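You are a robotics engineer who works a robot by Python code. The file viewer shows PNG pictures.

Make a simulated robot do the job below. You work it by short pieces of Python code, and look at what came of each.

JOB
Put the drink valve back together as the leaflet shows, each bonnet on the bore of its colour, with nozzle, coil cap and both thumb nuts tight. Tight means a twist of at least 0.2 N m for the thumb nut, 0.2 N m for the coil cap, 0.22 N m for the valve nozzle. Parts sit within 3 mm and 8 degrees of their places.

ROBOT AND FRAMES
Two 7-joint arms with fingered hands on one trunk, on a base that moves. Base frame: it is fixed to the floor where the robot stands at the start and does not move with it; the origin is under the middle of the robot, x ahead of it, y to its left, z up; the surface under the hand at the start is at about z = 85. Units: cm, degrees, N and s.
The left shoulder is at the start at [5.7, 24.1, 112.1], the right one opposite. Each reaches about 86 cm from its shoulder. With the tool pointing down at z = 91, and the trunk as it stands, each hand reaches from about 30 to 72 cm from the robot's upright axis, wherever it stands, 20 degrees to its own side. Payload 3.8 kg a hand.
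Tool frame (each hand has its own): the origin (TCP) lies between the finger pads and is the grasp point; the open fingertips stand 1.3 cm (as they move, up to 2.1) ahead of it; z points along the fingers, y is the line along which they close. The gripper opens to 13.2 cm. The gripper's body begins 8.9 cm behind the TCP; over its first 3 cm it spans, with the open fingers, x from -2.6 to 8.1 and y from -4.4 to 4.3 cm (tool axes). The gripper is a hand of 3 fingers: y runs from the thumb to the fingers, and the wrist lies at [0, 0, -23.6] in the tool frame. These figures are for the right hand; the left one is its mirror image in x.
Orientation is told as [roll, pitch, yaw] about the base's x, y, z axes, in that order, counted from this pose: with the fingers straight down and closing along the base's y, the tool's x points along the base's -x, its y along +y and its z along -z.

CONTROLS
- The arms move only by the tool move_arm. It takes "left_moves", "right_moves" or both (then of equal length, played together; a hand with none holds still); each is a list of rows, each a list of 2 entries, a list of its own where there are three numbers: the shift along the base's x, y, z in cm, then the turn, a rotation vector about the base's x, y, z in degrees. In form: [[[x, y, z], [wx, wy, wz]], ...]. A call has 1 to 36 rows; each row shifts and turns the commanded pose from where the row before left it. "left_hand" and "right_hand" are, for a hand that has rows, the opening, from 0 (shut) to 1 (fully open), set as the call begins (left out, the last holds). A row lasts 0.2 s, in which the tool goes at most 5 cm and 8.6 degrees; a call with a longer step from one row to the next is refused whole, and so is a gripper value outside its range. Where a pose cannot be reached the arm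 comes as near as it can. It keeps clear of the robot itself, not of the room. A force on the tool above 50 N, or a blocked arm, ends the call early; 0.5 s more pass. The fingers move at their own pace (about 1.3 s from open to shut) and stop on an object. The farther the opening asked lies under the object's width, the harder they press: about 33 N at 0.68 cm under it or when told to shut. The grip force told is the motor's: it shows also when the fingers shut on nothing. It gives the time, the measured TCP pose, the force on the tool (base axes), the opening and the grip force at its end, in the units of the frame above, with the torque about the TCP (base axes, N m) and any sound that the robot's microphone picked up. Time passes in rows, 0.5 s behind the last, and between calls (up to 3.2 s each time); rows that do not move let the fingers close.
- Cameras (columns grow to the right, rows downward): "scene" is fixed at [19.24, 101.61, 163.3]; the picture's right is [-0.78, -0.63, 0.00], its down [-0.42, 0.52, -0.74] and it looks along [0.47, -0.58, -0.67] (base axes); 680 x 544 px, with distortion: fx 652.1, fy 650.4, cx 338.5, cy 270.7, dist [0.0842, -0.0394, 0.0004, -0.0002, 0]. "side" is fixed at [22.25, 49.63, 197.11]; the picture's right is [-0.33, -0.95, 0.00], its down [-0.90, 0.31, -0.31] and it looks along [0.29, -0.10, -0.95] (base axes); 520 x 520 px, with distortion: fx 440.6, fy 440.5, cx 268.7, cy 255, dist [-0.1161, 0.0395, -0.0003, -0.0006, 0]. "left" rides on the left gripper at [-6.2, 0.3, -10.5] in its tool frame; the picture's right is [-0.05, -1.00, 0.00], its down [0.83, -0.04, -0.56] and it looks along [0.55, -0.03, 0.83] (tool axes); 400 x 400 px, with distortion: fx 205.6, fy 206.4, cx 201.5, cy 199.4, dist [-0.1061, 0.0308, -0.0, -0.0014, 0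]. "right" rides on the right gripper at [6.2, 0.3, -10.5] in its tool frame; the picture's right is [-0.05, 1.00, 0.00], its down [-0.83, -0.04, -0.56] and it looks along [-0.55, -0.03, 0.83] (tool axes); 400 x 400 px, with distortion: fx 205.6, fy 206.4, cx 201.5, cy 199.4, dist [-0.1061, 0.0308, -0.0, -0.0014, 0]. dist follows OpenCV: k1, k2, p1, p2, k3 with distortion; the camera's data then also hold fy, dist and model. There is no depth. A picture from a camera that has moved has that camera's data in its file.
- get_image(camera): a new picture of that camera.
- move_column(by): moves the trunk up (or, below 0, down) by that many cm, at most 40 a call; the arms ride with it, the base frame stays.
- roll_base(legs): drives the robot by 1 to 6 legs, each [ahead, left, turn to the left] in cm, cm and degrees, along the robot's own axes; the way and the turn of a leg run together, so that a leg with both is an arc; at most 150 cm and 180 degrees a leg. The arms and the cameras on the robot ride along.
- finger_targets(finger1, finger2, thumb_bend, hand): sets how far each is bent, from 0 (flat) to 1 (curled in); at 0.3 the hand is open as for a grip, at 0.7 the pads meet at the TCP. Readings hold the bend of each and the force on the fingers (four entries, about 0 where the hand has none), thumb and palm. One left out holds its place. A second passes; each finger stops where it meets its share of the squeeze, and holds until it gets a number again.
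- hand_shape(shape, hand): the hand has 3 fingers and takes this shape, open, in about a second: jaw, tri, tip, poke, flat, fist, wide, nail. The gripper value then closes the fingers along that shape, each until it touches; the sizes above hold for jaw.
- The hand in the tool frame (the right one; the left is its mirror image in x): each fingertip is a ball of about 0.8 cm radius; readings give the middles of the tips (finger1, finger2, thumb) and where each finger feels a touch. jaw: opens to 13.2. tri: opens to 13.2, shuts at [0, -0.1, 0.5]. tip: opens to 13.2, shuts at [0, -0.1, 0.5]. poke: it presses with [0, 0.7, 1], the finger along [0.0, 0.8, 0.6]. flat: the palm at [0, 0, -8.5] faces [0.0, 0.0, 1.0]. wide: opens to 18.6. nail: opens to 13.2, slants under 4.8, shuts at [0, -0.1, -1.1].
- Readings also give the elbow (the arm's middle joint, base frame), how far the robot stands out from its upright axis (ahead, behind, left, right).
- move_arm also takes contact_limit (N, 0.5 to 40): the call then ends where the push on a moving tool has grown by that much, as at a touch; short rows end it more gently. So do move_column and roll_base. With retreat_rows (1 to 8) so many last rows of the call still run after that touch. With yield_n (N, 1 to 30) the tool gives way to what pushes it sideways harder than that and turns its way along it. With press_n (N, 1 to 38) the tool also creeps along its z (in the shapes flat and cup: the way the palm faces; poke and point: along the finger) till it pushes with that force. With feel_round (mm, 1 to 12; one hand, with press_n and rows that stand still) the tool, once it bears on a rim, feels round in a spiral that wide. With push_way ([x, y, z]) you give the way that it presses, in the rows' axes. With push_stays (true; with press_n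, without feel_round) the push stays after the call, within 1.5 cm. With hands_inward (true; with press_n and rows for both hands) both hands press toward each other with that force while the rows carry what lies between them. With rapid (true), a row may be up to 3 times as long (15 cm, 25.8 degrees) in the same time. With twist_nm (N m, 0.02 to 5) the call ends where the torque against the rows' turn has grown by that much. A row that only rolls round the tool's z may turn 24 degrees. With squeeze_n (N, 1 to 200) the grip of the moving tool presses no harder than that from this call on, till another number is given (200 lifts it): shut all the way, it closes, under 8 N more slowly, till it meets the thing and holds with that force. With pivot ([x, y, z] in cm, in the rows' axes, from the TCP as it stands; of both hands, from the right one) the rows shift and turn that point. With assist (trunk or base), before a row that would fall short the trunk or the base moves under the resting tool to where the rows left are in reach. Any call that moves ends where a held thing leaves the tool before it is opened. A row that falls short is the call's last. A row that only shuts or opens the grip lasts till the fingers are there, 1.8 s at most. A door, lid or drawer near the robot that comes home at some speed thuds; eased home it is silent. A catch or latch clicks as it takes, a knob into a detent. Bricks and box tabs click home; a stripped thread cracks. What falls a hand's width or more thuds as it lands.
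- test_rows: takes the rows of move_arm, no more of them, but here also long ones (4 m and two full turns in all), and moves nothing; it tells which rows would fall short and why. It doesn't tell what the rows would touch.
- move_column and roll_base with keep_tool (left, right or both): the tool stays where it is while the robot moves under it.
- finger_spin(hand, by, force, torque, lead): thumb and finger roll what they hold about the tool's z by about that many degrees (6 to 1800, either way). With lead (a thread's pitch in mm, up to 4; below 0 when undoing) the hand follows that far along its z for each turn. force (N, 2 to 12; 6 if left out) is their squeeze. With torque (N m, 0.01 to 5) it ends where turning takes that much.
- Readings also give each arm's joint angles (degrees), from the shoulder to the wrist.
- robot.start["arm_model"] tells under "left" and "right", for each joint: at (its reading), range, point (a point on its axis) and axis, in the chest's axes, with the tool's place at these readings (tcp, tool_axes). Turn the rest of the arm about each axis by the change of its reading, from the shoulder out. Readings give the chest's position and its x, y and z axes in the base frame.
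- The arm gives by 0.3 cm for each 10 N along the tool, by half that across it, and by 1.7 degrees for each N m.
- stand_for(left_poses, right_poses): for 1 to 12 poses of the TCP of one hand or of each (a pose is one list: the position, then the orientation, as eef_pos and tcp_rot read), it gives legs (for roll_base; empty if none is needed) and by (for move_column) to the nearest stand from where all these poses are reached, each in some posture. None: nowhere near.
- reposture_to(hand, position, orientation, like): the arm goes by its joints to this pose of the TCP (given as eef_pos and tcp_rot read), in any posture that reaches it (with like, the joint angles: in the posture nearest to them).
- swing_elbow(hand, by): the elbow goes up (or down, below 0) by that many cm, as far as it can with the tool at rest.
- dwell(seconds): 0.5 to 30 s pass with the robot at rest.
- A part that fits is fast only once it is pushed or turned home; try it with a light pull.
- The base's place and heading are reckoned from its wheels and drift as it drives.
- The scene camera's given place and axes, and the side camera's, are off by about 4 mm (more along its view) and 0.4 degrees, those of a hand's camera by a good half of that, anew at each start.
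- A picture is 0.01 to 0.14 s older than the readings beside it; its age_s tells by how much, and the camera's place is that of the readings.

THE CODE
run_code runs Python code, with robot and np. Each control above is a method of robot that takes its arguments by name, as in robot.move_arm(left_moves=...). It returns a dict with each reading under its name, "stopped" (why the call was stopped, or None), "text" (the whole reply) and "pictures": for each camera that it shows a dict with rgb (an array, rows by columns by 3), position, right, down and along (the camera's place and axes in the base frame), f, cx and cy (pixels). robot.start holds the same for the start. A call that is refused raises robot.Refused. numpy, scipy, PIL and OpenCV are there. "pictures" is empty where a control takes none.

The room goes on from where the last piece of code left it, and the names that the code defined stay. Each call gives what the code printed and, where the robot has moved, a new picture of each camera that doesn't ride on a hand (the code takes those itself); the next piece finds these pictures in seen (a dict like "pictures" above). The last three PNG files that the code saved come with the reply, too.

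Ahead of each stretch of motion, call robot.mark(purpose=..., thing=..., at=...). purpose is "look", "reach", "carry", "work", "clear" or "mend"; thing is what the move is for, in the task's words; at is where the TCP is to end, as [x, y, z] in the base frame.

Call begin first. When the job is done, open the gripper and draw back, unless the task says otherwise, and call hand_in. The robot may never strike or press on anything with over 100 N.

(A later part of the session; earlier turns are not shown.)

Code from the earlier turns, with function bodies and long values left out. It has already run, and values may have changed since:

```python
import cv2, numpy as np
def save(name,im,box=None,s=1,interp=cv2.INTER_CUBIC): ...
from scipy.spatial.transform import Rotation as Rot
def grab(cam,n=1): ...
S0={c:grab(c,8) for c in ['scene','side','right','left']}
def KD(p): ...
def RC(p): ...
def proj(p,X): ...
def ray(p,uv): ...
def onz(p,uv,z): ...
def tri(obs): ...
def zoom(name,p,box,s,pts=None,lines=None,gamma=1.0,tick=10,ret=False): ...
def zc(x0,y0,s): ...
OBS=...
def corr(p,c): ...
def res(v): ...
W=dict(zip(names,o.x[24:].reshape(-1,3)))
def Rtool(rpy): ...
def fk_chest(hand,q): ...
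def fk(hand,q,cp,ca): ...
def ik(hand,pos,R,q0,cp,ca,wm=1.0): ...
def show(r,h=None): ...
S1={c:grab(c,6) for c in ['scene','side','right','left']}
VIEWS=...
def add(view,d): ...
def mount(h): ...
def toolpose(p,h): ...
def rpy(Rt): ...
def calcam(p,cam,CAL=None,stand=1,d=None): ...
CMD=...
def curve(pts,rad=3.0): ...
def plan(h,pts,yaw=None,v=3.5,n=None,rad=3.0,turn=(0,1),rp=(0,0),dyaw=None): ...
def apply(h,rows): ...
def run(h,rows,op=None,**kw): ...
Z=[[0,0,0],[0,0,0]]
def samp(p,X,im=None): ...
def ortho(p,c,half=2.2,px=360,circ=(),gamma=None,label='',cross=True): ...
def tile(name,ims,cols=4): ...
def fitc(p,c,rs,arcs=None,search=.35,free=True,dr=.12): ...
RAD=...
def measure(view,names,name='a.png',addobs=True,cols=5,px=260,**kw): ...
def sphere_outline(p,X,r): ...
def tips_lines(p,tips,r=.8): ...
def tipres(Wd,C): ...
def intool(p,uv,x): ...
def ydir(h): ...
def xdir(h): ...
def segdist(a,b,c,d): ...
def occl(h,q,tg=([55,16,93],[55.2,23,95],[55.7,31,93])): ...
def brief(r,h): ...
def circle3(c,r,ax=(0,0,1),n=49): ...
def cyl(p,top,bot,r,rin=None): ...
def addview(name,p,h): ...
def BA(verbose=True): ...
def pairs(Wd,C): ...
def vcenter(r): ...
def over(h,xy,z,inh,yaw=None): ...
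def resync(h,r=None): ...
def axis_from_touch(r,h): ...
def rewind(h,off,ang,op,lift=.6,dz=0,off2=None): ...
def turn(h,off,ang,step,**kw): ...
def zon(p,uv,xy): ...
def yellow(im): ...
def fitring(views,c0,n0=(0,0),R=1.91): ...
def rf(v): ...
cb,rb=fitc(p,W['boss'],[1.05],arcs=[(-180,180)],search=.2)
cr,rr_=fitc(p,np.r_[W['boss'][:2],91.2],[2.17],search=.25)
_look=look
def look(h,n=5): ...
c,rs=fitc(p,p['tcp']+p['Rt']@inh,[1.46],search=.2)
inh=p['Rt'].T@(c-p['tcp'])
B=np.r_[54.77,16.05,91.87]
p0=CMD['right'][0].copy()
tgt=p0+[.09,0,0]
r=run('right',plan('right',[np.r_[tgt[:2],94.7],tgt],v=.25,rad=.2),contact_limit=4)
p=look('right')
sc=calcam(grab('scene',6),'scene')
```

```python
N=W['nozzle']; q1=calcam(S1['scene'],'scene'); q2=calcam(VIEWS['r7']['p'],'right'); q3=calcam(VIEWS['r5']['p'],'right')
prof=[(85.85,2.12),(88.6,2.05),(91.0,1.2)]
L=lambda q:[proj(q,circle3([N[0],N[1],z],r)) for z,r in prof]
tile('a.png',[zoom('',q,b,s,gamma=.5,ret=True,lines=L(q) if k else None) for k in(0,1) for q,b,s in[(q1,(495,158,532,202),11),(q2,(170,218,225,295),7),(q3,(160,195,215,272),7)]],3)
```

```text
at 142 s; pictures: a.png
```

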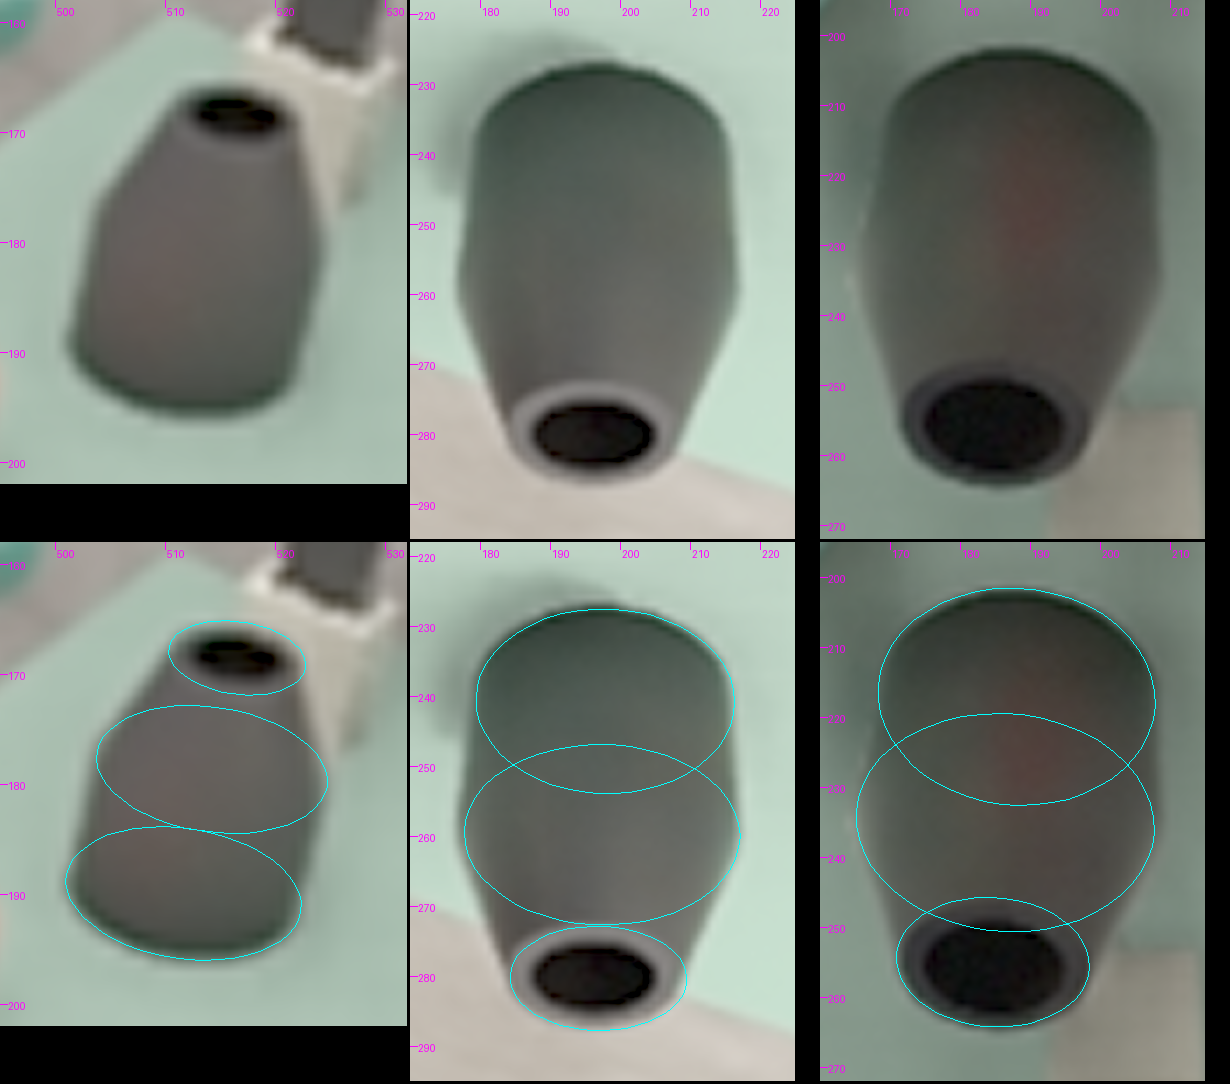

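```python
q=calcam(VIEWS['r3']['p'],'right')
J={0.0:[(248.5,159),(303,188.5),(164.8,185.8),None],1.91:[(271.7,158.7),(327,190),(151.5,186.5),(89.5,219.5)],2.88:[(277.5,158.5),(331.8,191),(139.5,187.5),(78.5,223.5)],4.82:[(297,160),(350.5,194),(126.5,189.5),(64,227.5)],13.2:[(345,163),(361,199.5),(67.5,193),(58.5,229.5)]}
TIP={0.0:[(.72,.48),(-.8,.42)],1.91:[(1.81,.49),(-1.58,.35)],2.88:[(2.22,.49),(-2.44,.45)],4.82:[(3.3,.52),(-3.35,.5)],13.2:[(7.4,.5),(-7.48,.38)]}
GJ={}
for w,L in J.items():
    o=[None if uv is None else intool(q,uv,x)[1:] for uv,x in zip(L,(2.05,2.2,1.0,1.2))]
    if o[3] is None: o[3]=np.array([-3.9,-4.4])
    GJ[w]=np.array([TIP[w][0],o[0],o[1],TIP[w][1],o[2],o[3]]); print(w,GJ[w].round(2).tolist(),np.linalg.norm(np.diff(GJ[w],axis=0),axis=1).round(2))
def hand_spheres(w):
    ws=sorted(GJ); A=np.array([GJ[k] for k in ws]); G=np.array([[np.interp(w,ws,A[:,i,j]) for j in(0,1)] for i in range(6)])
    S=[]
    for x,pts,rs in[(1.17,[G[0],G[1],G[2],(3.4,-9)],(.76,.85,1.02,1.1)),(-1.17,[G[0],G[1],G[2],(3.4,-9)],(.76,.85,1.02,1.1)),(0,[G[3],G[4],G[5],(-3.3,-9)],(.86,.97,1.18,1.25))]:
        for i in range(3):
            for t in np.linspace(0,1,9): y,z=(1-t)*np.array(pts[i])+t*np.array(pts[i+1]); S.append([x,y,z,(1-t)*rs[i]+t*rs[i+1]])
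    return np.array(S)
def clear(tcp,R,w,obs):
    S=hand_spheres(w); X=np.array(tcp)+S[:,:3]@R.T; out={}
    for n,(x,y,r,zt) in obs.items():
        dr=np.hypot(X[:,0]-x,X[:,1]-y)-r; dz=X[:,2]-zt
        d=np.where((dr>0)&(dz>0),np.hypot(dr,dz),np.maximum(dr,dz))-S[:,3]; out[n]=round(float(d.min()),2)
    return out
T=W['tube']; ob={'cap':(T[0],T[1],1.33,96.95),'coil':(T[0],T[1],1.8,93.7)}
for zt in(94.3,):
  for yaw in(-3,-15,-25,-35,-45,-140,-150,-160,-170,-183):
    R=Rtool([0,0,yaw]); t=np.array([54.77,16.07,zt])-R@[0,.15,0]; print(zt,yaw,clear(t,R,3.7,ob),clear(t,R,4.8,ob))
tile('a.png',[ortho(calcam(VIEWS[k]['p'],'right',d=DV.get(k)),[54.98,19.55,92.5],2.0,400,gamma=.45,label=k) for k in('r3','r4','r8')]+[ortho(calcam(S0['scene'],'scene'),[54.98,19.55,92.5],2.0,400,gamma=.45)])
```

```text
0.0 [[0.72, 0.48], [2.3, -1.1], [3.68, -4.27], [-0.8, 0.42], [-1.93, -1.54], [-3.9, -4.4]] [2.23 3.46 6.49 2.26 3.47]
1.91 [[1.81, 0.49], [3.44, -1.17], [4.51, -4.44], [-1.58, 0.35], [-2.61, -1.55], [-4.56, -4.31]] [2.32 3.44 7.75 2.16 3.38]
2.88 [[2.22, 0.49], [3.73, -1.17], [4.65, -4.52], [-2.44, 0.45], [-3.22, -1.59], [-4.92, -4.54]] [2.24 3.47 8.66 2.19 3.4 ]
4.82 [[3.3, 0.52], [4.61, -1.42], [5.22, -4.76], [-3.35, 0.5], [-3.86, -1.73], [-5.43, -4.76]] [ 2.34  3.39 10.05  2.29  3.41]
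13.2 [[7.4, 0.5], [6.78, -1.92], [5.38, -5.11], [-7.48, 0.38], [-7.07, -1.78], [-5.6, -4.87]] [ 2.5   3.49 13.98  2.2   3.42]
94.3 -3 {'cap': 0.48, 'coil': 1.33} {'cap': 0.17, 'coil': 0.96}
94.3 -15 {'cap': 0.14, 'coil': 1.1} {'cap': -0.22, 'coil': 0.71}
94.3 -25 {'cap': 0.18, 'coil': 1.05} {'cap': -0.11, 'coil': 0.68}
94.3 -35 {'cap': 0.57, 'coil': 1.18} {'cap': 0.4, 'coil': 0.86}
94.3 -45 {'cap': 1.19, 'coil': 1.46} {'cap': 1.13, 'coil': 1.23}
94.3 -140 {'cap': 2.37, 'coil': 2.43} {'cap': 2.36, 'coil': 2.27}
94.3 -150 {'cap': 1.62, 'coil': 1.95} {'cap': 1.56, 'coil': 1.7}
94.3 -160 {'cap': 0.93, 'coil': 1.56} {'cap': 0.8, 'coil': 1.21}
94.3 -170 {'cap': 0.39, 'coil': 1.27} {'cap': 0.2, 'coil': 0.85}
94.3 -183 {'cap': 0.08, 'coil': 1.12} {'cap': -0.15, 'coil': 0.65}
at 142 s; pictures: a.png
```

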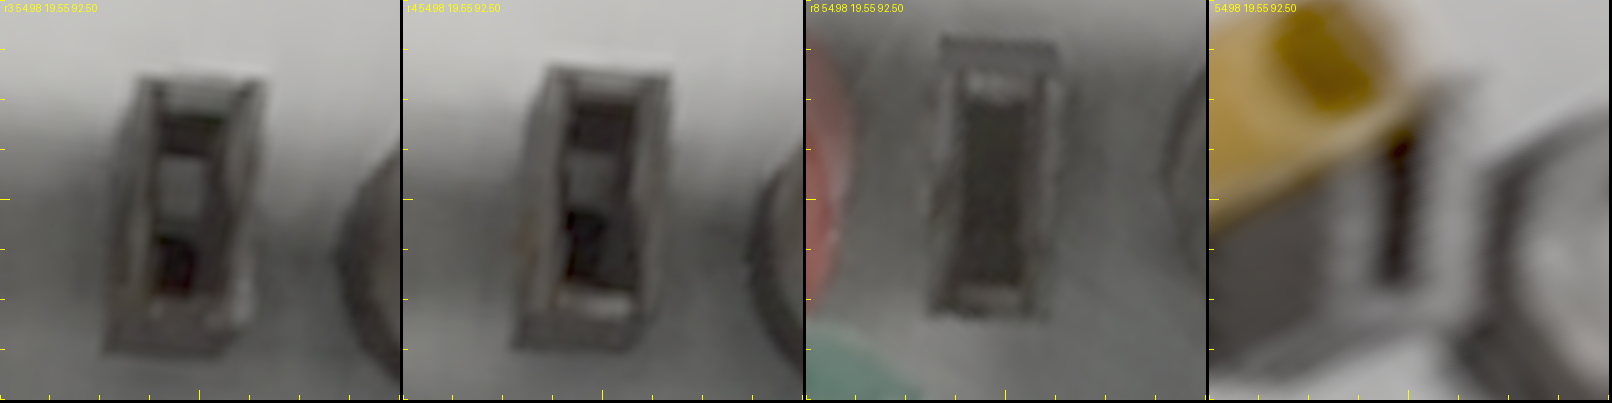

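```python
p0=CMD['right'][0].copy()
tgt=np.r_[W['nozzle'][:2],93.5]
robot.mark(purpose='reach',thing='valve nozzle',at=tgt.tolist())
rows=[Z]+plan('right',[p0+[0,0,4.5],[59.5,-3,97.5],tgt],yaw=-60,v=3,rad=4,turn=(.25,.9))
r=run('right',rows,op=5.3)
p=look('right'); addview('r13',p,'right'); sc=calcam(grab('scene',6),'scene')
measure('r13',['nozzle'],'b.png',search=.25,px=300)
cb,rb=fitc(p,np.r_[W['nozzle'][:2],85.85],[2.1],arcs=[(100,260)],search=.25); print('base',cb,rb)
tile('a.png',[zoom('',p,(140,110,270,230),5,gamma=.6,ret=True),zoom('',sc,(450,205,515,255),11,gamma=.6,ret=True)])
```

```text
right t 146.4 pos [60.06, -6.46, 93.34] [-0.3, 0.0, -60.0] cmd [60.06 -6.42 93.5 ] [  0.   0. -60.] fk [60.12 -6.46 93.48]
  F [0.3, -0.4, 0.1] T [-0.01, -0.01, 0.01] w 5.27 g 0.0 ff [0.0, 0.0, 0.0, 0.1, 0.1, 0.1] tips [[1.13, 3.43, 0.51], [-1.24, 3.44, 0.52], [0.02, -3.62, 0.41]]
  q [84.3, 79.4, -54.6, 106.1, 93.9, -94.3, 16.9] chest [14.58, 24.0, 112.87] stopped None
  > right joints allow a turn about the tool's z of: [150.0, -190.0]
nozzle [60.   -6.48 91.01] d [-0.06 -0.07] r [0.86 1.18]
base [60.01  -6.482 85.85 ] [2.098]
at 146 s; pictures: scene, side, b.png, a.png
```

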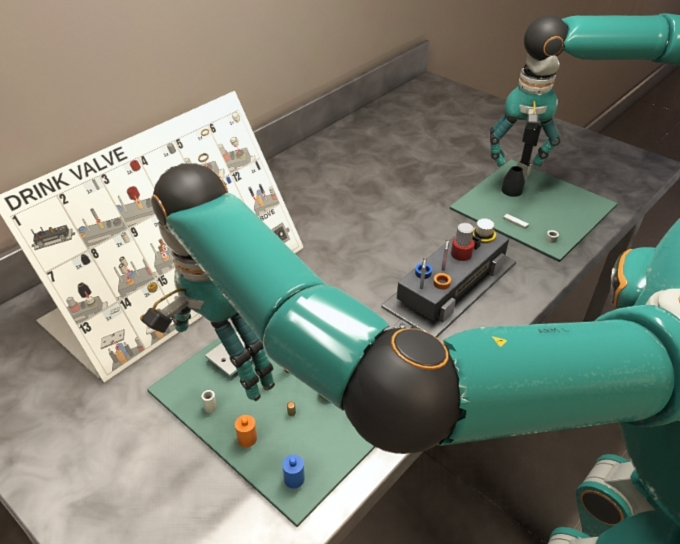

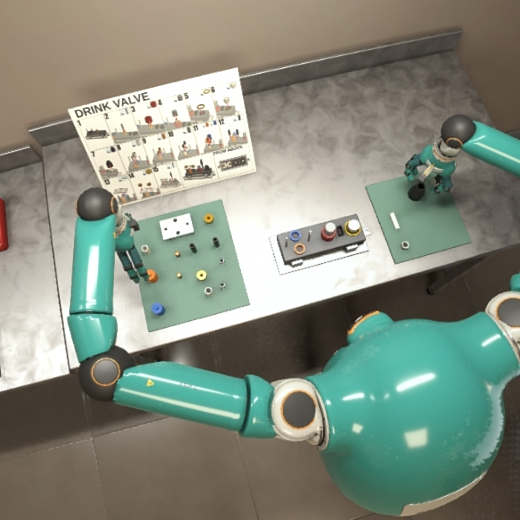

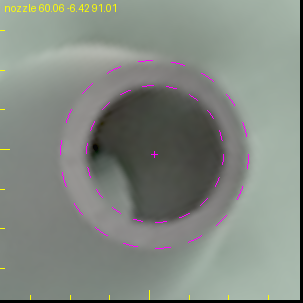

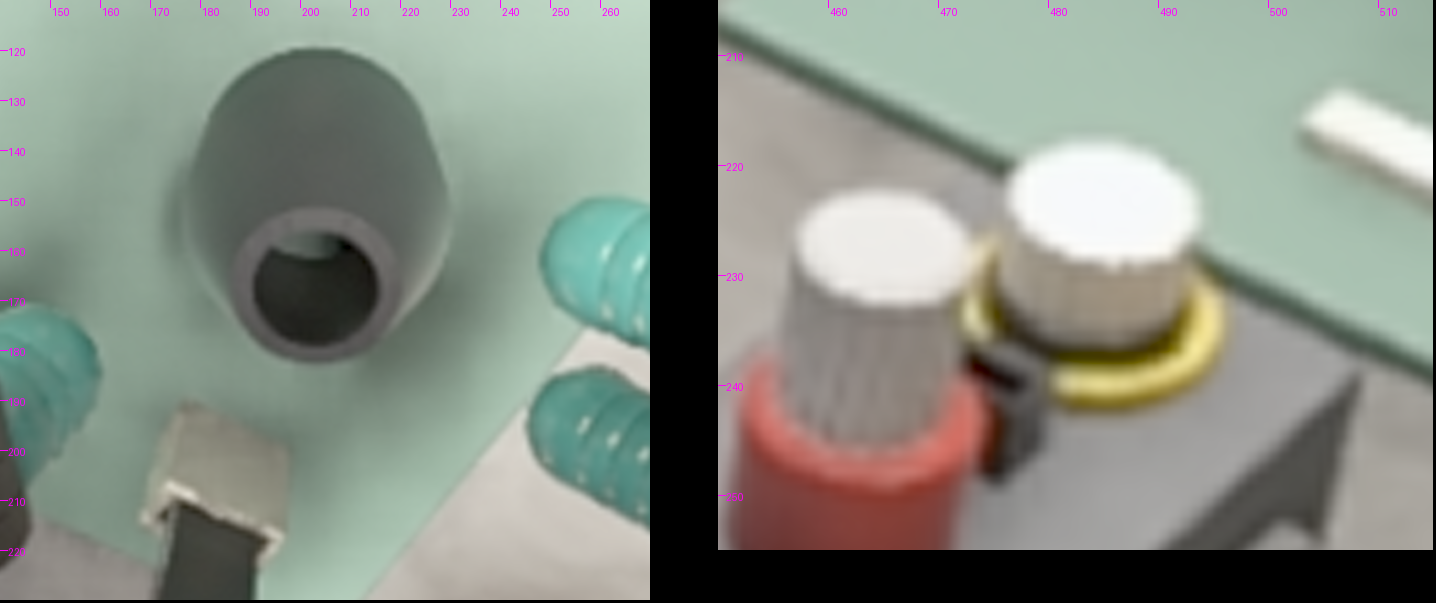

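```python
c=np.array([60.005,-6.48,91.01])
tgt=np.r_[c[:2],88.42]-vcenter(2.1)*ydir('right')
robot.mark(purpose='reach',thing='valve nozzle',at=tgt.tolist())
r=run('right',plan('right',[tgt+[0,0,3],tgt],v=1.5,yaw=-60))
r=run('right',[Z,Z],op=0,squeeze_n=10)
p=look('right')
c,rs=fitc(p,c,[.86,1.18],search=.25); inh=p['Rt'].T@(c-p['tcp']); print(c,rs,'in hand',inh,axis_from_touch(r,'right'))
p0=CMD['right'][0].copy()
tgt=over('right',[54.77,16.05],97.1,inh,yaw=-36)
robot.mark(purpose='carry',thing='valve nozzle',at=tgt.tolist())
r=run('right',plan('right',[p0+[0,0,7],[56,10,98.5],tgt+[0,0,1.5],tgt],v=3,rad=4,yaw=-36,turn=(.25,.8)))
p=look('right'); addview('r14',p,'right'); sc=calcam(grab('scene',6),'scene')
c,rs=fitc(p,p['tcp']+p['Rt']@inh,[.86,1.18],search=.25); inh=p['Rt'].T@(c-p['tcp']); print(c,rs,'in hand',inh,axis_from_touch(r,'right'))
cb,rb=fitc(p,c-[0,0,5.16],[2.1],arcs=[(95,215)],search=.25,free=False); print('base',cb)
cr,rr_=fitc(p,np.r_[B[:2],91.2],[2.2],arcs=[(120,240)],search=.25,free=False); print('ring',cr)
tile('a.png',[zoom('',q,b,s,lines=[proj(q,circle3(c,1.18)),proj(q,circle3(cb,2.1)),proj(q,circle3(B-[0,0,.67],2.2))],gamma=.5,ret=True) for q,b,s in[(p,(155,115,260,235),6),(sc,(460,185,515,250),11)]],4)
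```

```text
right t 148.0 pos [59.97, -6.45, 88.45] [0.1, -0.1, -60.0] cmd [59.89 -6.55 88.42] [  0.   0. -60.] fk [60.02 -6.37 88.5 ]
  F [-0.2, -0.7, 0.1] T [0.03, 0.01, 0.02] w 5.27 g 0.1 ff [0.1, 0.0, 0.0, 0.0, 0.1, 0.0] tips [[1.13, 3.43, 0.51], [-1.24, 3.44, 0.52], [0.02, -3.62, 0.41]]
  q [79.0, 78.2, -56.2, 107.0, 89.4, -88.6, 17.2] chest [14.59, 24.01, 112.87] stopped None
  > right joints allow a turn about the tool's z of: [150.0, -190.0]
right t 149.5 pos [59.97, -6.45, 88.48] [0.1, -0.1, -60.0] cmd [59.89 -6.55 88.42] [  0.   0. -60.] fk [60.01 -6.31 88.56]
  F [0.1, 0.1, -0.2] T [0.05, -0.03, -0.01] w 3.51 g 7.9 ff [2.6, 3.7, 0.0, 0.1, 6.5, 0.0] tips [[1.19, 2.62, 0.53], [-1.27, 2.69, 0.52], [-0.08, -2.75, 0.47]]
  q [79.0, 78.2, -56.1, 107.1, 89.4, -88.6, 17.2] chest [14.58, 24.01, 112.87] stopped None
  > left_mean force: [0.04, 0.22, -0.14]
  > right_mean force: [0.12, 0.18, -0.19]
  > right_touch: [[0.82, 2.13, 0.56], [-0.91, 2.09, 0.48], [-0.03, -1.93, 0.39]]
  > right joints allow a turn about the tool's z of: [150.0, -190.0]
[60.088 -6.37  91.01 ] [0.871 1.189] in hand [-0.043  0.166 -2.481] [-0.     0.183]
right t 152.3 pos [54.61, 15.87, 97.03] [0.1, 0.2, -36.1] cmd [54.64 15.94 97.1 ] [  0.   0. -36.] fk [54.62 15.9  97.04]
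  F [-0.8, -1.0, -0.3] T [0.03, -0.01, -0.01] w 3.62 g 9.2 ff [3.9, 4.7, 0.1, 0.1, 8.4, 0.1] tips [[1.19, 2.62, 0.53], [-1.27, 2.69, 0.52], [0.01, -2.56, 0.38]]
  q [103.7, 52.4, -61.8, 112.7, 97.3, -98.6, 29.9] chest [14.69, 24.02, 112.6] stopped None
  > right_touch: [[0.74, 2.05, 0.5], [-0.95, 2.09, 0.51], [0.06, -2.03, 0.36]]
  > right joints allow a turn about the tool's z of: [140.0, -200.0]
[54.805 15.981 99.522] [0.881 1.188] in hand [-0.112  0.195 -2.481] [-0.152  0.102]
base [54.549 16.024 94.362]
ring [54.914 16.115 91.2  ]
at 152 s; pictures: scene, side, a.png
```

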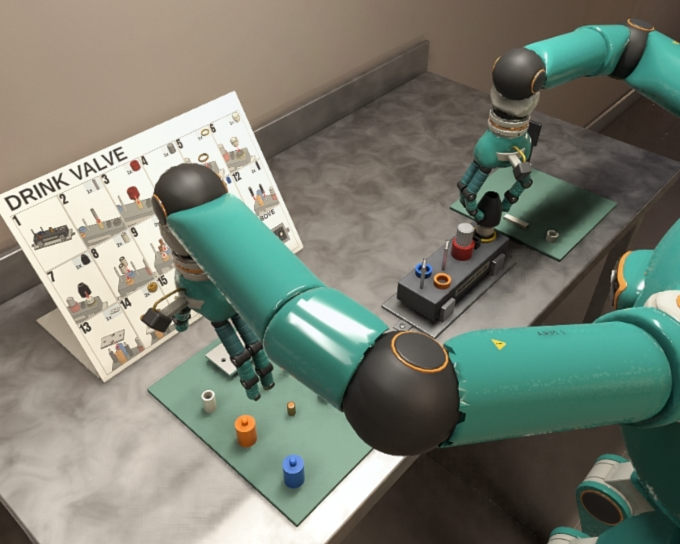

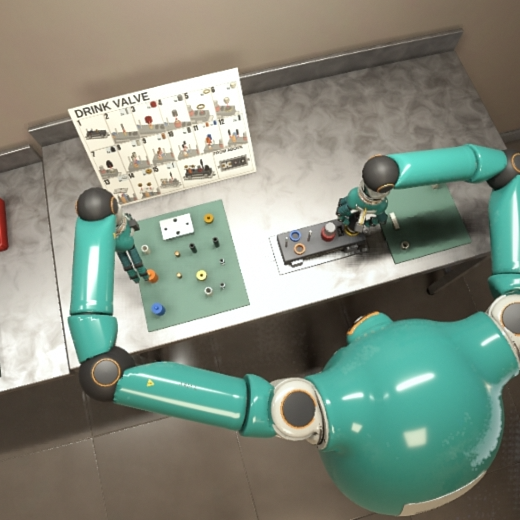

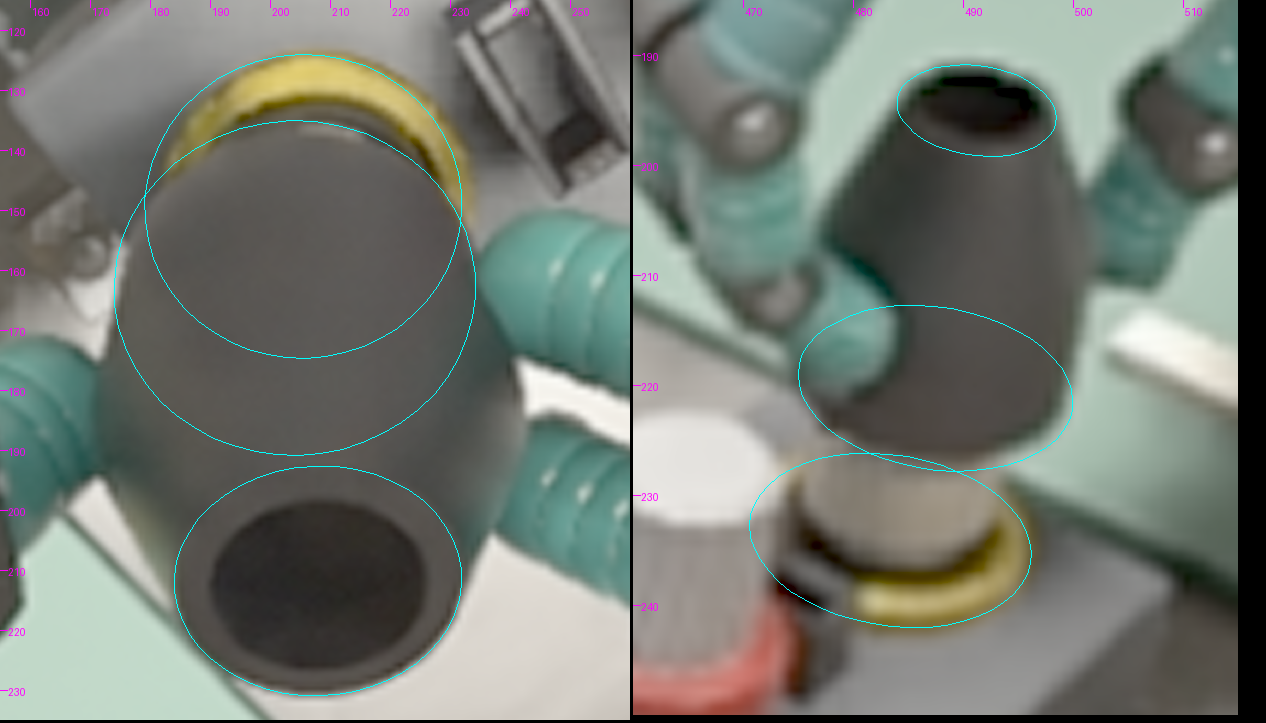

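```python
p0=CMD['right'][0].copy(); tgt=p0+[.12,.13,0]; tgt[2]=93.6
robot.mark(purpose='carry',thing='valve nozzle',at=(tgt+[0,0,.6]).tolist())
r=run('right',plan('right',[np.r_[tgt[:2],96.6],tgt],v=.3,rad=.2),contact_limit=4)
p=look('right'); sc=calcam(grab('scene',6),'scene'); print(p['tcp'])
c,rs=fitc(p,p['tcp']+p['Rt']@inh,[.86,1.18],search=.25); inh=p['Rt'].T@(c-p['tcp']); print(c,rs,'in hand',inh,axis_from_touch(r,'right'))
tile('a.png',[zoom('',q,b,s,gamma=.5,ret=True) for q,b,s in[(p,(155,115,260,235),5),(sc,(460,195,515,250),11)]],4)
```

```text
right t 155.2 pos [54.8, 16.1, 94.63] [0.2, 0.1, -36.0] cmd [54.72 16.03 93.6 ] [  0.1   0.1 -36.2] fk [54.76 16.09 94.55]
  F [-1.6, 1.5, 0.4] T [0.02, -0.02, 0.02] w 3.66 g 9.6 ff [4.8, 5.0, 0.0, 0.0, 8.4, 0.1] tips [[1.19, 2.62, 0.53], [-1.24, 2.59, 0.52], [0.03, -2.75, 0.44]]
  q [101.2, 51.7, -63.2, 113.1, 94.2, -96.7, 29.7] chest [14.66, 24.05, 112.6] stopped stopped in row 12 (right hand): the force on the tool changed by as much as was asked; the commanded pose now lies on the row's line, as far along as the tool got
  > right_touch: [[0.83, 2.06, 0.57], [-0.89, 2.06, 0.54], [0.06, -2.01, 0.44]]
  > right joints allow a turn about the tool's z of: [140.0, -200.0]
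  > stopped in row 12 (right hand): the force on the tool changed by as much as was asked; the commanded pose now lies on the row's line, as far along as the tool got
[54.685 16.042 94.583]
[54.8   16.118 97.065] [0.894 1.197] in hand [-0.046  0.137 -2.481] [-0.03   0.115]
at 155 s; pictures: scene, side, a.png
```

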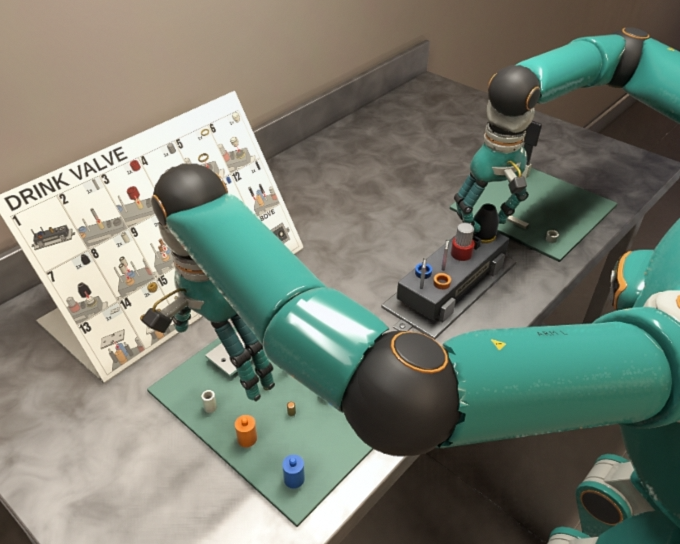

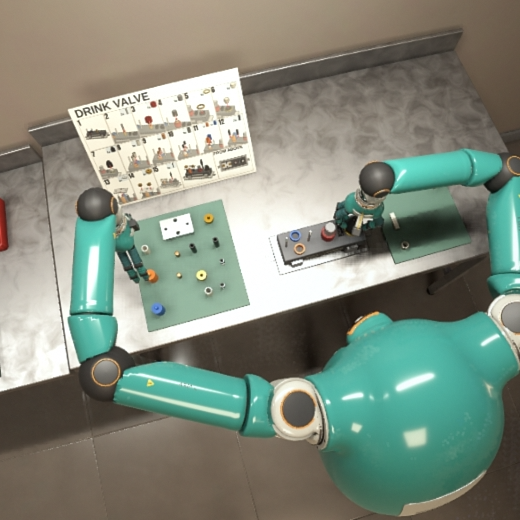

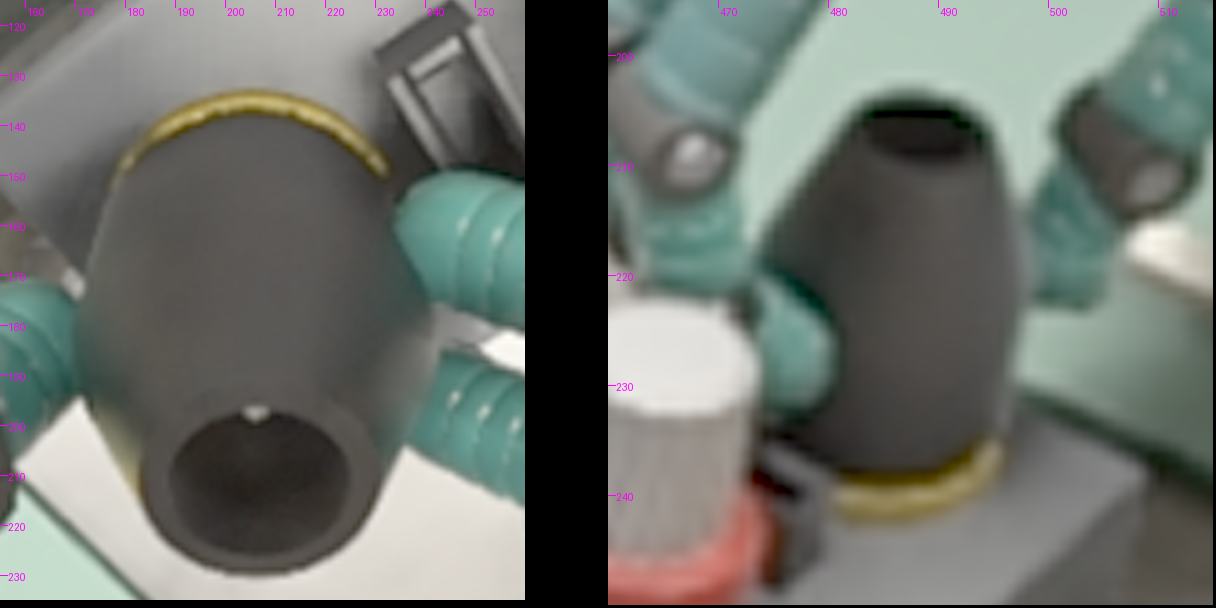

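```python
def topz(p,r=(.87,1.19),z=97,xy=(54.78,16.08)):
    c,rs=fitc(p,[xy[0],xy[1],z],list(r),search=.3); return zon(p,proj(p,c)[0],xy).round(2),rs.round(2)
robot.mark(purpose='work',thing='valve nozzle',at=CMD['right'][0].tolist())
sc_prev=sc
r=turn('right',(-.04,.13),130,8.5,op=0,squeeze_n=18,press_n=3,twist_nm=0.15)
p=look('right'); sc=calcam(grab('scene',6),'scene'); print(p['tcp'],rpy(p['Rt']),topz(p))
tile('a.png',[zoom('',q,b,s,gamma=.5,ret=True) for q,b,s in[(p,(155,115,260,235),5),(sc,(460,195,515,250),11)]],4)
```

```text
right t 158.8 pos [54.78, 16.14, 94.35] [-0.1, -0.2, -165.6] cmd [54.68 16.04 94.58] [   0.2    0.  -166.1] fk [54.86 16.3  94.36]
  F [-1.5, 2.3, 1.0] T [0.0, 0.04, 0.06] w 3.56 g 18.4 ff [8.2, 8.6, 0.0, 0.0, 18.3, 0.0] tips [[1.21, 2.51, 0.4], [-1.18, 2.51, 0.52], [0.03, -2.75, 0.44]]
  q [101.7, 51.5, -64.1, 112.7, 94.3, -96.1, 159.2] chest [14.68, 24.07, 112.6] stopped None
  > right_touch: [[0.9, 2.0, 0.57], [-0.95, 2.0, 0.47], [-0.01, -2.12, 0.46]]
  > right joints allow a turn about the tool's z of: [10.0, -330.0]
[54.76  16.168 94.335] [  -0.2     -0.187 -165.681] (array([54.78, 16.1 , 96.89]), array([0.87, 1.18]))
at 159 s; pictures: scene, side, a.png
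```

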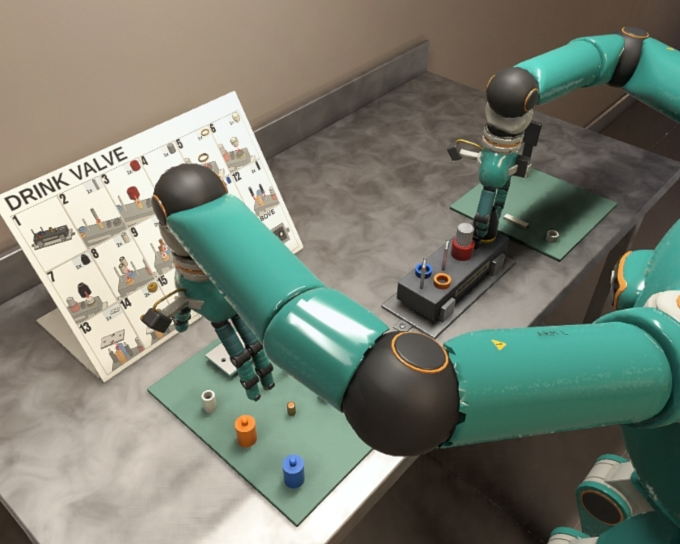

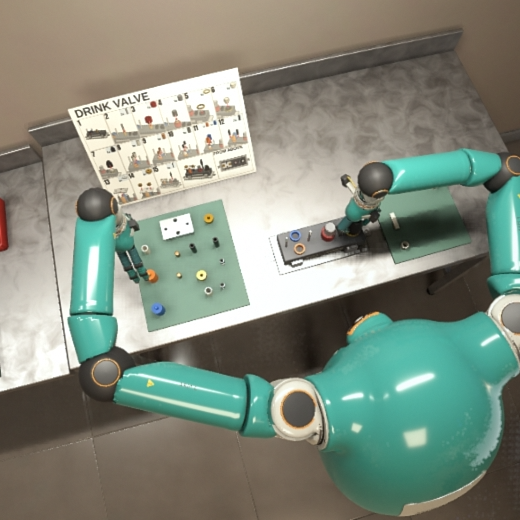

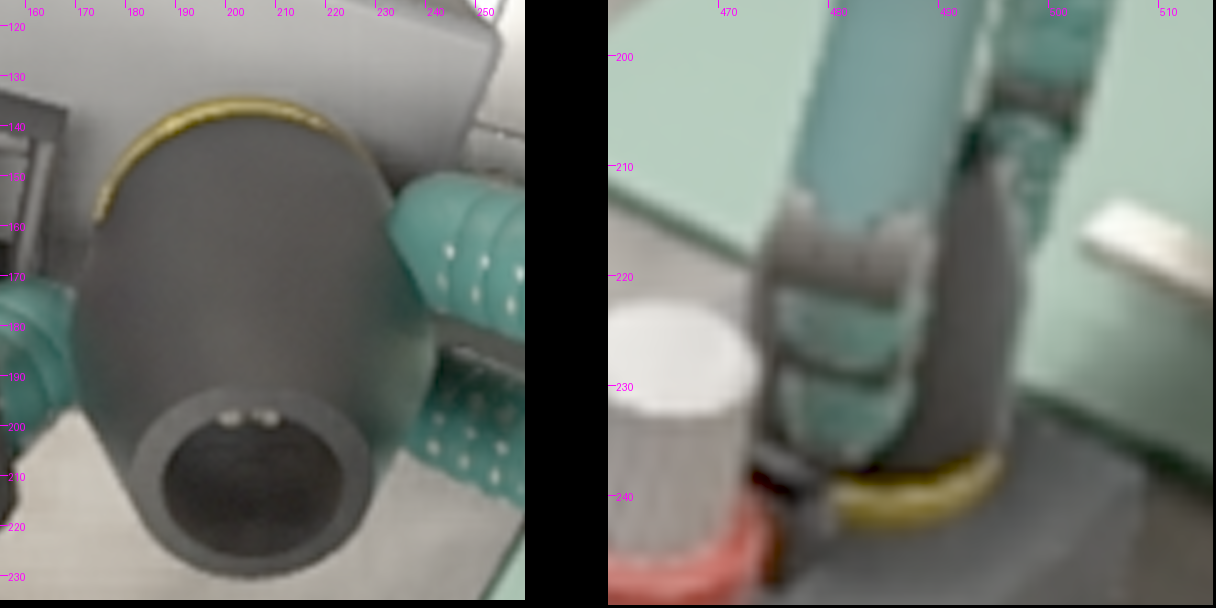

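```python
def rewind2(h,axis,yaw,z,op,off,lift=.5):
    p0,R=CMD[h]; ang=(yaw-rpy(R)[2])%360
    R1=Rot.from_euler('z',8,degrees=True).as_matrix()@Rtool([0,0,rpy(R)[2]])
    R2=Rtool([0,0,yaw]); n=int(np.ceil((ang-16)/23.5))
    a=np.r_[axis[:2],z+lift]; b=np.r_[axis[:2],z]-R2@np.array([off[0],off[1],0])
    rows=[Z,[(a-p0).tolist(),np.degrees(Rot.from_matrix(R1@R.T).as_rotvec()).tolist()]]+[[[0,0,0],[0,0,(ang-16)/n]]]*n+[[(b-a).tolist(),[0,0,8]]]
    return run(h,rows,op=op)
AX=(54.78,16.10)
r=rewind2('right',AX,-35,94.4,4.7,(-.02,.12))
p=look('right'); sc=calcam(grab('scene',6),'scene'); print(p['tcp'],topz(p))
r=turn('right',(-.02,.12),131,8.5,shut=True,op=0,squeeze_n=18,press_n=3,twist_nm=0.15)
p=look('right'); print(p['tcp'],rpy(p['Rt']),topz(p))
tile('a.png',[zoom('',q,b,s,gamma=.5,ret=True) for q,b,s in[(p,(155,115,260,235),5),(sc,(460,195,515,250),11)]],4)
```

```text
right t 161.7 pos [54.84, 15.93, 94.26] [0.1, 0.1, -35.0] cmd [54.69 16.01 94.4 ] [  0.   0. -35.] fk [54.83 16.1  94.32]
  F [-0.6, -1.6, -0.7] T [0.0, 0.03, -0.01] w 4.64 g 0.0 ff [0.0, 0.0, 0.0, 0.1, 0.1, 0.0] tips [[1.15, 3.09, 0.48], [-1.09, 3.08, 0.53], [-0.07, -3.29, 0.34]]
  q [99.0, 50.7, -60.6, 112.9, 92.9, -98.7, 28.6] chest [14.69, 24.04, 112.57] stopped None
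  > right joints allow a turn about the tool's z of: [140.0, -200.0]
[54.796 15.972 94.319] (array([54.81, 16.12, 96.9 ]), array([0.88, 1.18]))
right t 165.5 pos [54.7, 16.1, 94.11] [-0.1, 0.4, -101.5] cmd [54.8  15.97 94.32] [   0.1    0.2 -166.1] fk [54.72 16.28 94.05]
  F [-1.0, 1.6, 0.9] T [0.0, -0.03, -0.2] w 3.57 g 18.2 ff [9.1, 8.8, 0.0, 0.1, 17.5, 0.0] tips [[1.12, 2.52, 0.5], [-1.13, 2.6, 0.5], [0.04, -2.58, 0.44]]
  q [98.6, 50.3, -60.5, 113.2, 92.3, -98.8, 95.6] chest [14.7, 24.06, 112.57] stopped stopped in row 11 (right hand): the torque grew by the amount asked; the commanded pose is now the measured one
  > right_touch: [[1.09, 1.99, 0.51], [-0.9, 2.1, 0.5], [-0.12, -1.96, 0.42]]
  > right joints allow a turn about the tool's z of: [70.0, -260.0]
  > stopped in row 11 (right hand): the torque grew by the amount asked; the commanded pose is now the measured one
[54.698 16.166 94.061] [  -0.059    0.22  -101.525] (array([54.76, 16.08, 96.77]), array([0.86, 1.16]))
at 166 s; pictures: scene, side, a.png
```

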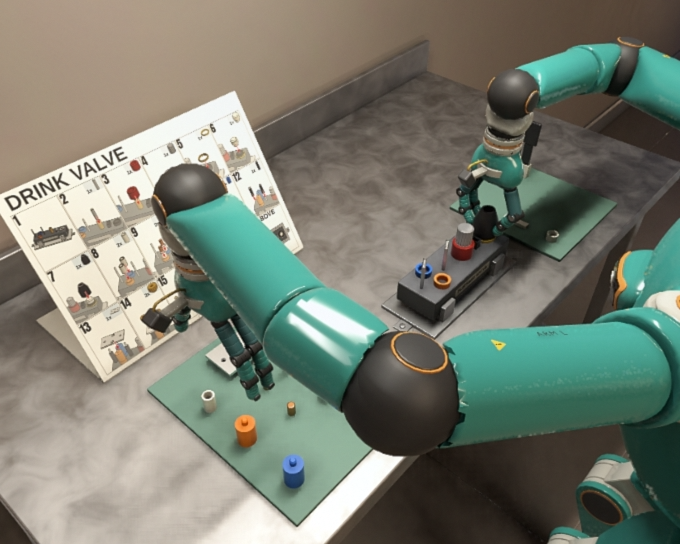

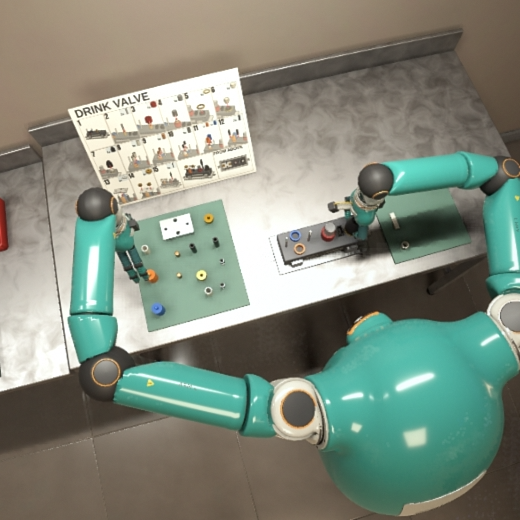

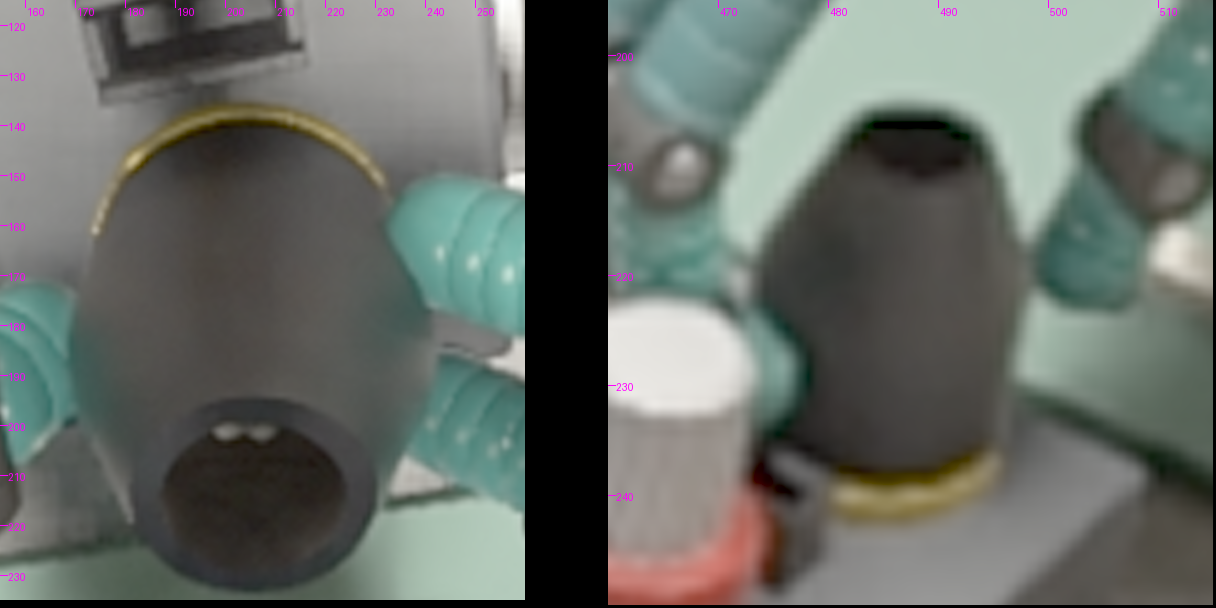

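```python
r=turn('right',(.0,.12),30,1.0,op=0,squeeze_n=25,twist_nm=0.5)
p2=look('right'); sc=calcam(grab('scene',6),'scene'); print(p2['tcp'],rpy(p2['Rt']),topz(p2))
tile('a.png',[zoom('',q,b,s,gamma=.5,ret=True) for q,b,s in[(p2,(155,115,260,235),5),(sc,(460,195,515,250),11)]],4)
```

```text
right t 169.3 pos [54.7, 16.13, 94.12] [0.3, 0.3, -108.9] cmd [54.7  16.17 94.06] [  -0.1    0.2 -131.5] fk [54.77 16.34 94.1 ]
  F [-0.3, 0.1, -0.8] T [0.01, -0.06, 0.39] w 3.53 g 24.9 ff [14.2, 11.0, 0.1, 0.0, 23.8, 0.1] tips [[1.22, 2.41, 0.53], [-1.13, 2.6, 0.5], [0.04, -2.58, 0.44]]
  q [98.7, 50.2, -60.5, 113.3, 92.0, -98.8, 103.2] chest [14.69, 24.04, 112.57] stopped stopped in row 10 (right hand): the torque grew by the amount asked; the commanded pose is now the measured one
  > right_touch: [[1.04, 2.02, 0.54], [-1.02, 1.96, 0.44], [-0.03, -2.02, 0.4]]
  > right joints allow a turn about the tool's z of: [70.0, -270.0]
  > stopped in row 10 (right hand): the torque grew by the amount asked; the commanded pose is now the measured one
[54.671 16.209 94.091] [   0.261    0.17  -108.944] (array([54.74, 16.09, 96.78]), array([0.89, 1.16]))
at 169 s; pictures: scene, side, a.png
```

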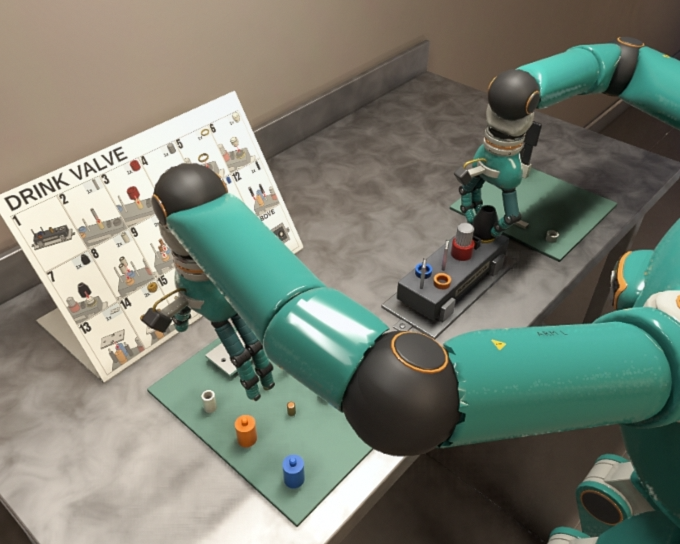

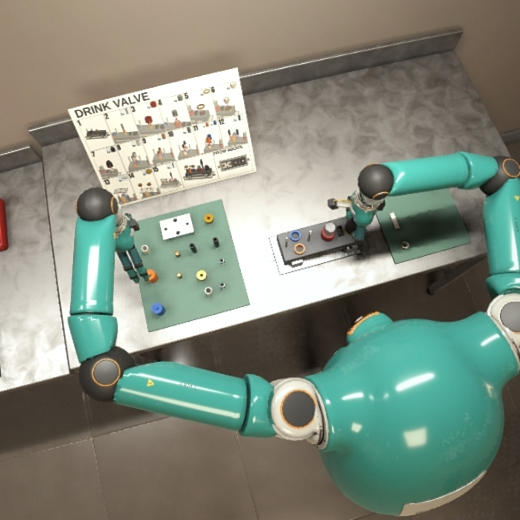

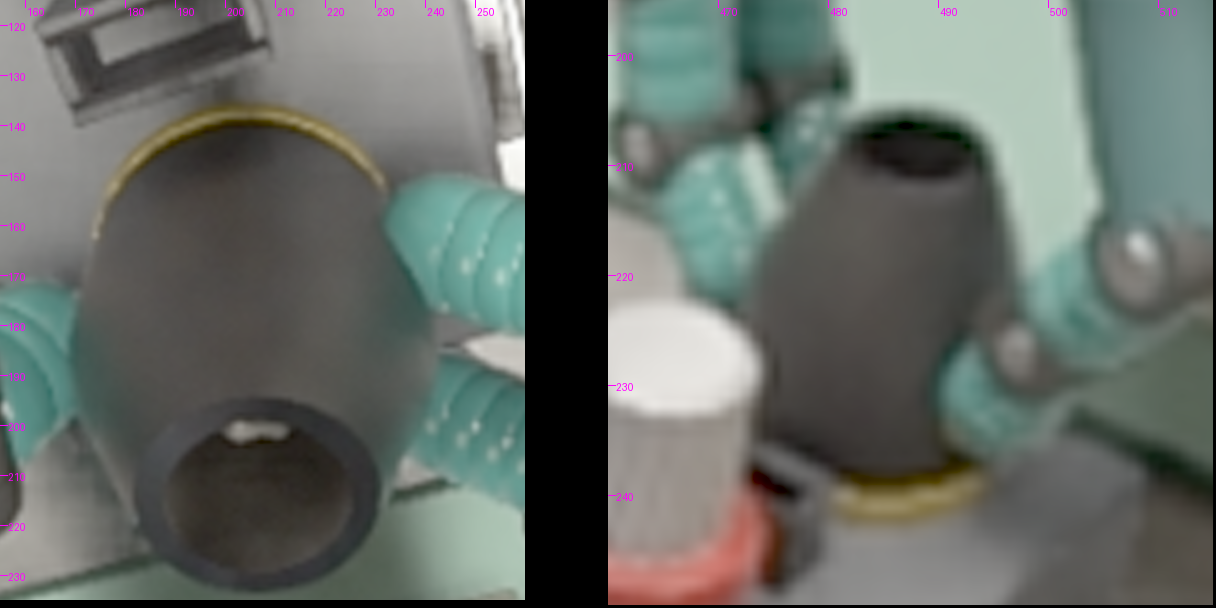

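```python
p0=CMD['right'][0].copy()
tgt=np.array([61.0,-12.6,102.0])
robot.mark(purpose='clear',thing='valve nozzle',at=tgt.tolist())
rows=[Z]+plan('right',[p0+[0,0,7],[59.5,-5,103],tgt],yaw=-3.2,v=3,rad=4,turn=(.15,.95))
r=run('right',rows,op=5.0)
p=look('right'); addview('r15',p,'right'); sc=calcam(grab('scene',8),'scene'); sd=calcam(grab('side',8),'side')
tile('a.png',[zoom('',p,(0,0,400,400),1.6,gamma=.6,ret=True,tick=50),zoom('',sc,(405,190,520,300),6,gamma=.6,ret=True)])
zoom('b.png',sd,(275,200,385,270),9,gamma=.8)
```

```text
right t 174.3 pos [61.1, -12.67, 101.99] [0.3, -0.1, -4.0] cmd [ 61.  -12.6 102. ] [ 0.   0.  -3.2] fk [ 61.13 -12.64 102.07]
  F [-0.5, 0.2, -0.3] T [0.0, 0.0, 0.01] w 5.0 g 0.1 ff [0.0, 0.0, 0.0, 0.0, 0.0, 0.0] tips [[1.23, 3.28, 0.51], [-1.19, 3.15, 0.51], [0.0, -3.4, 0.36]]
  q [90.4, 85.1, -50.7, 96.3, 99.6, -103.2, -50.9] chest [14.55, 23.92, 112.87] stopped None
  > right joints allow a turn about the tool's z of: [220.0, -120.0]
at 174 s; pictures: scene, side, a.png, b.png
```

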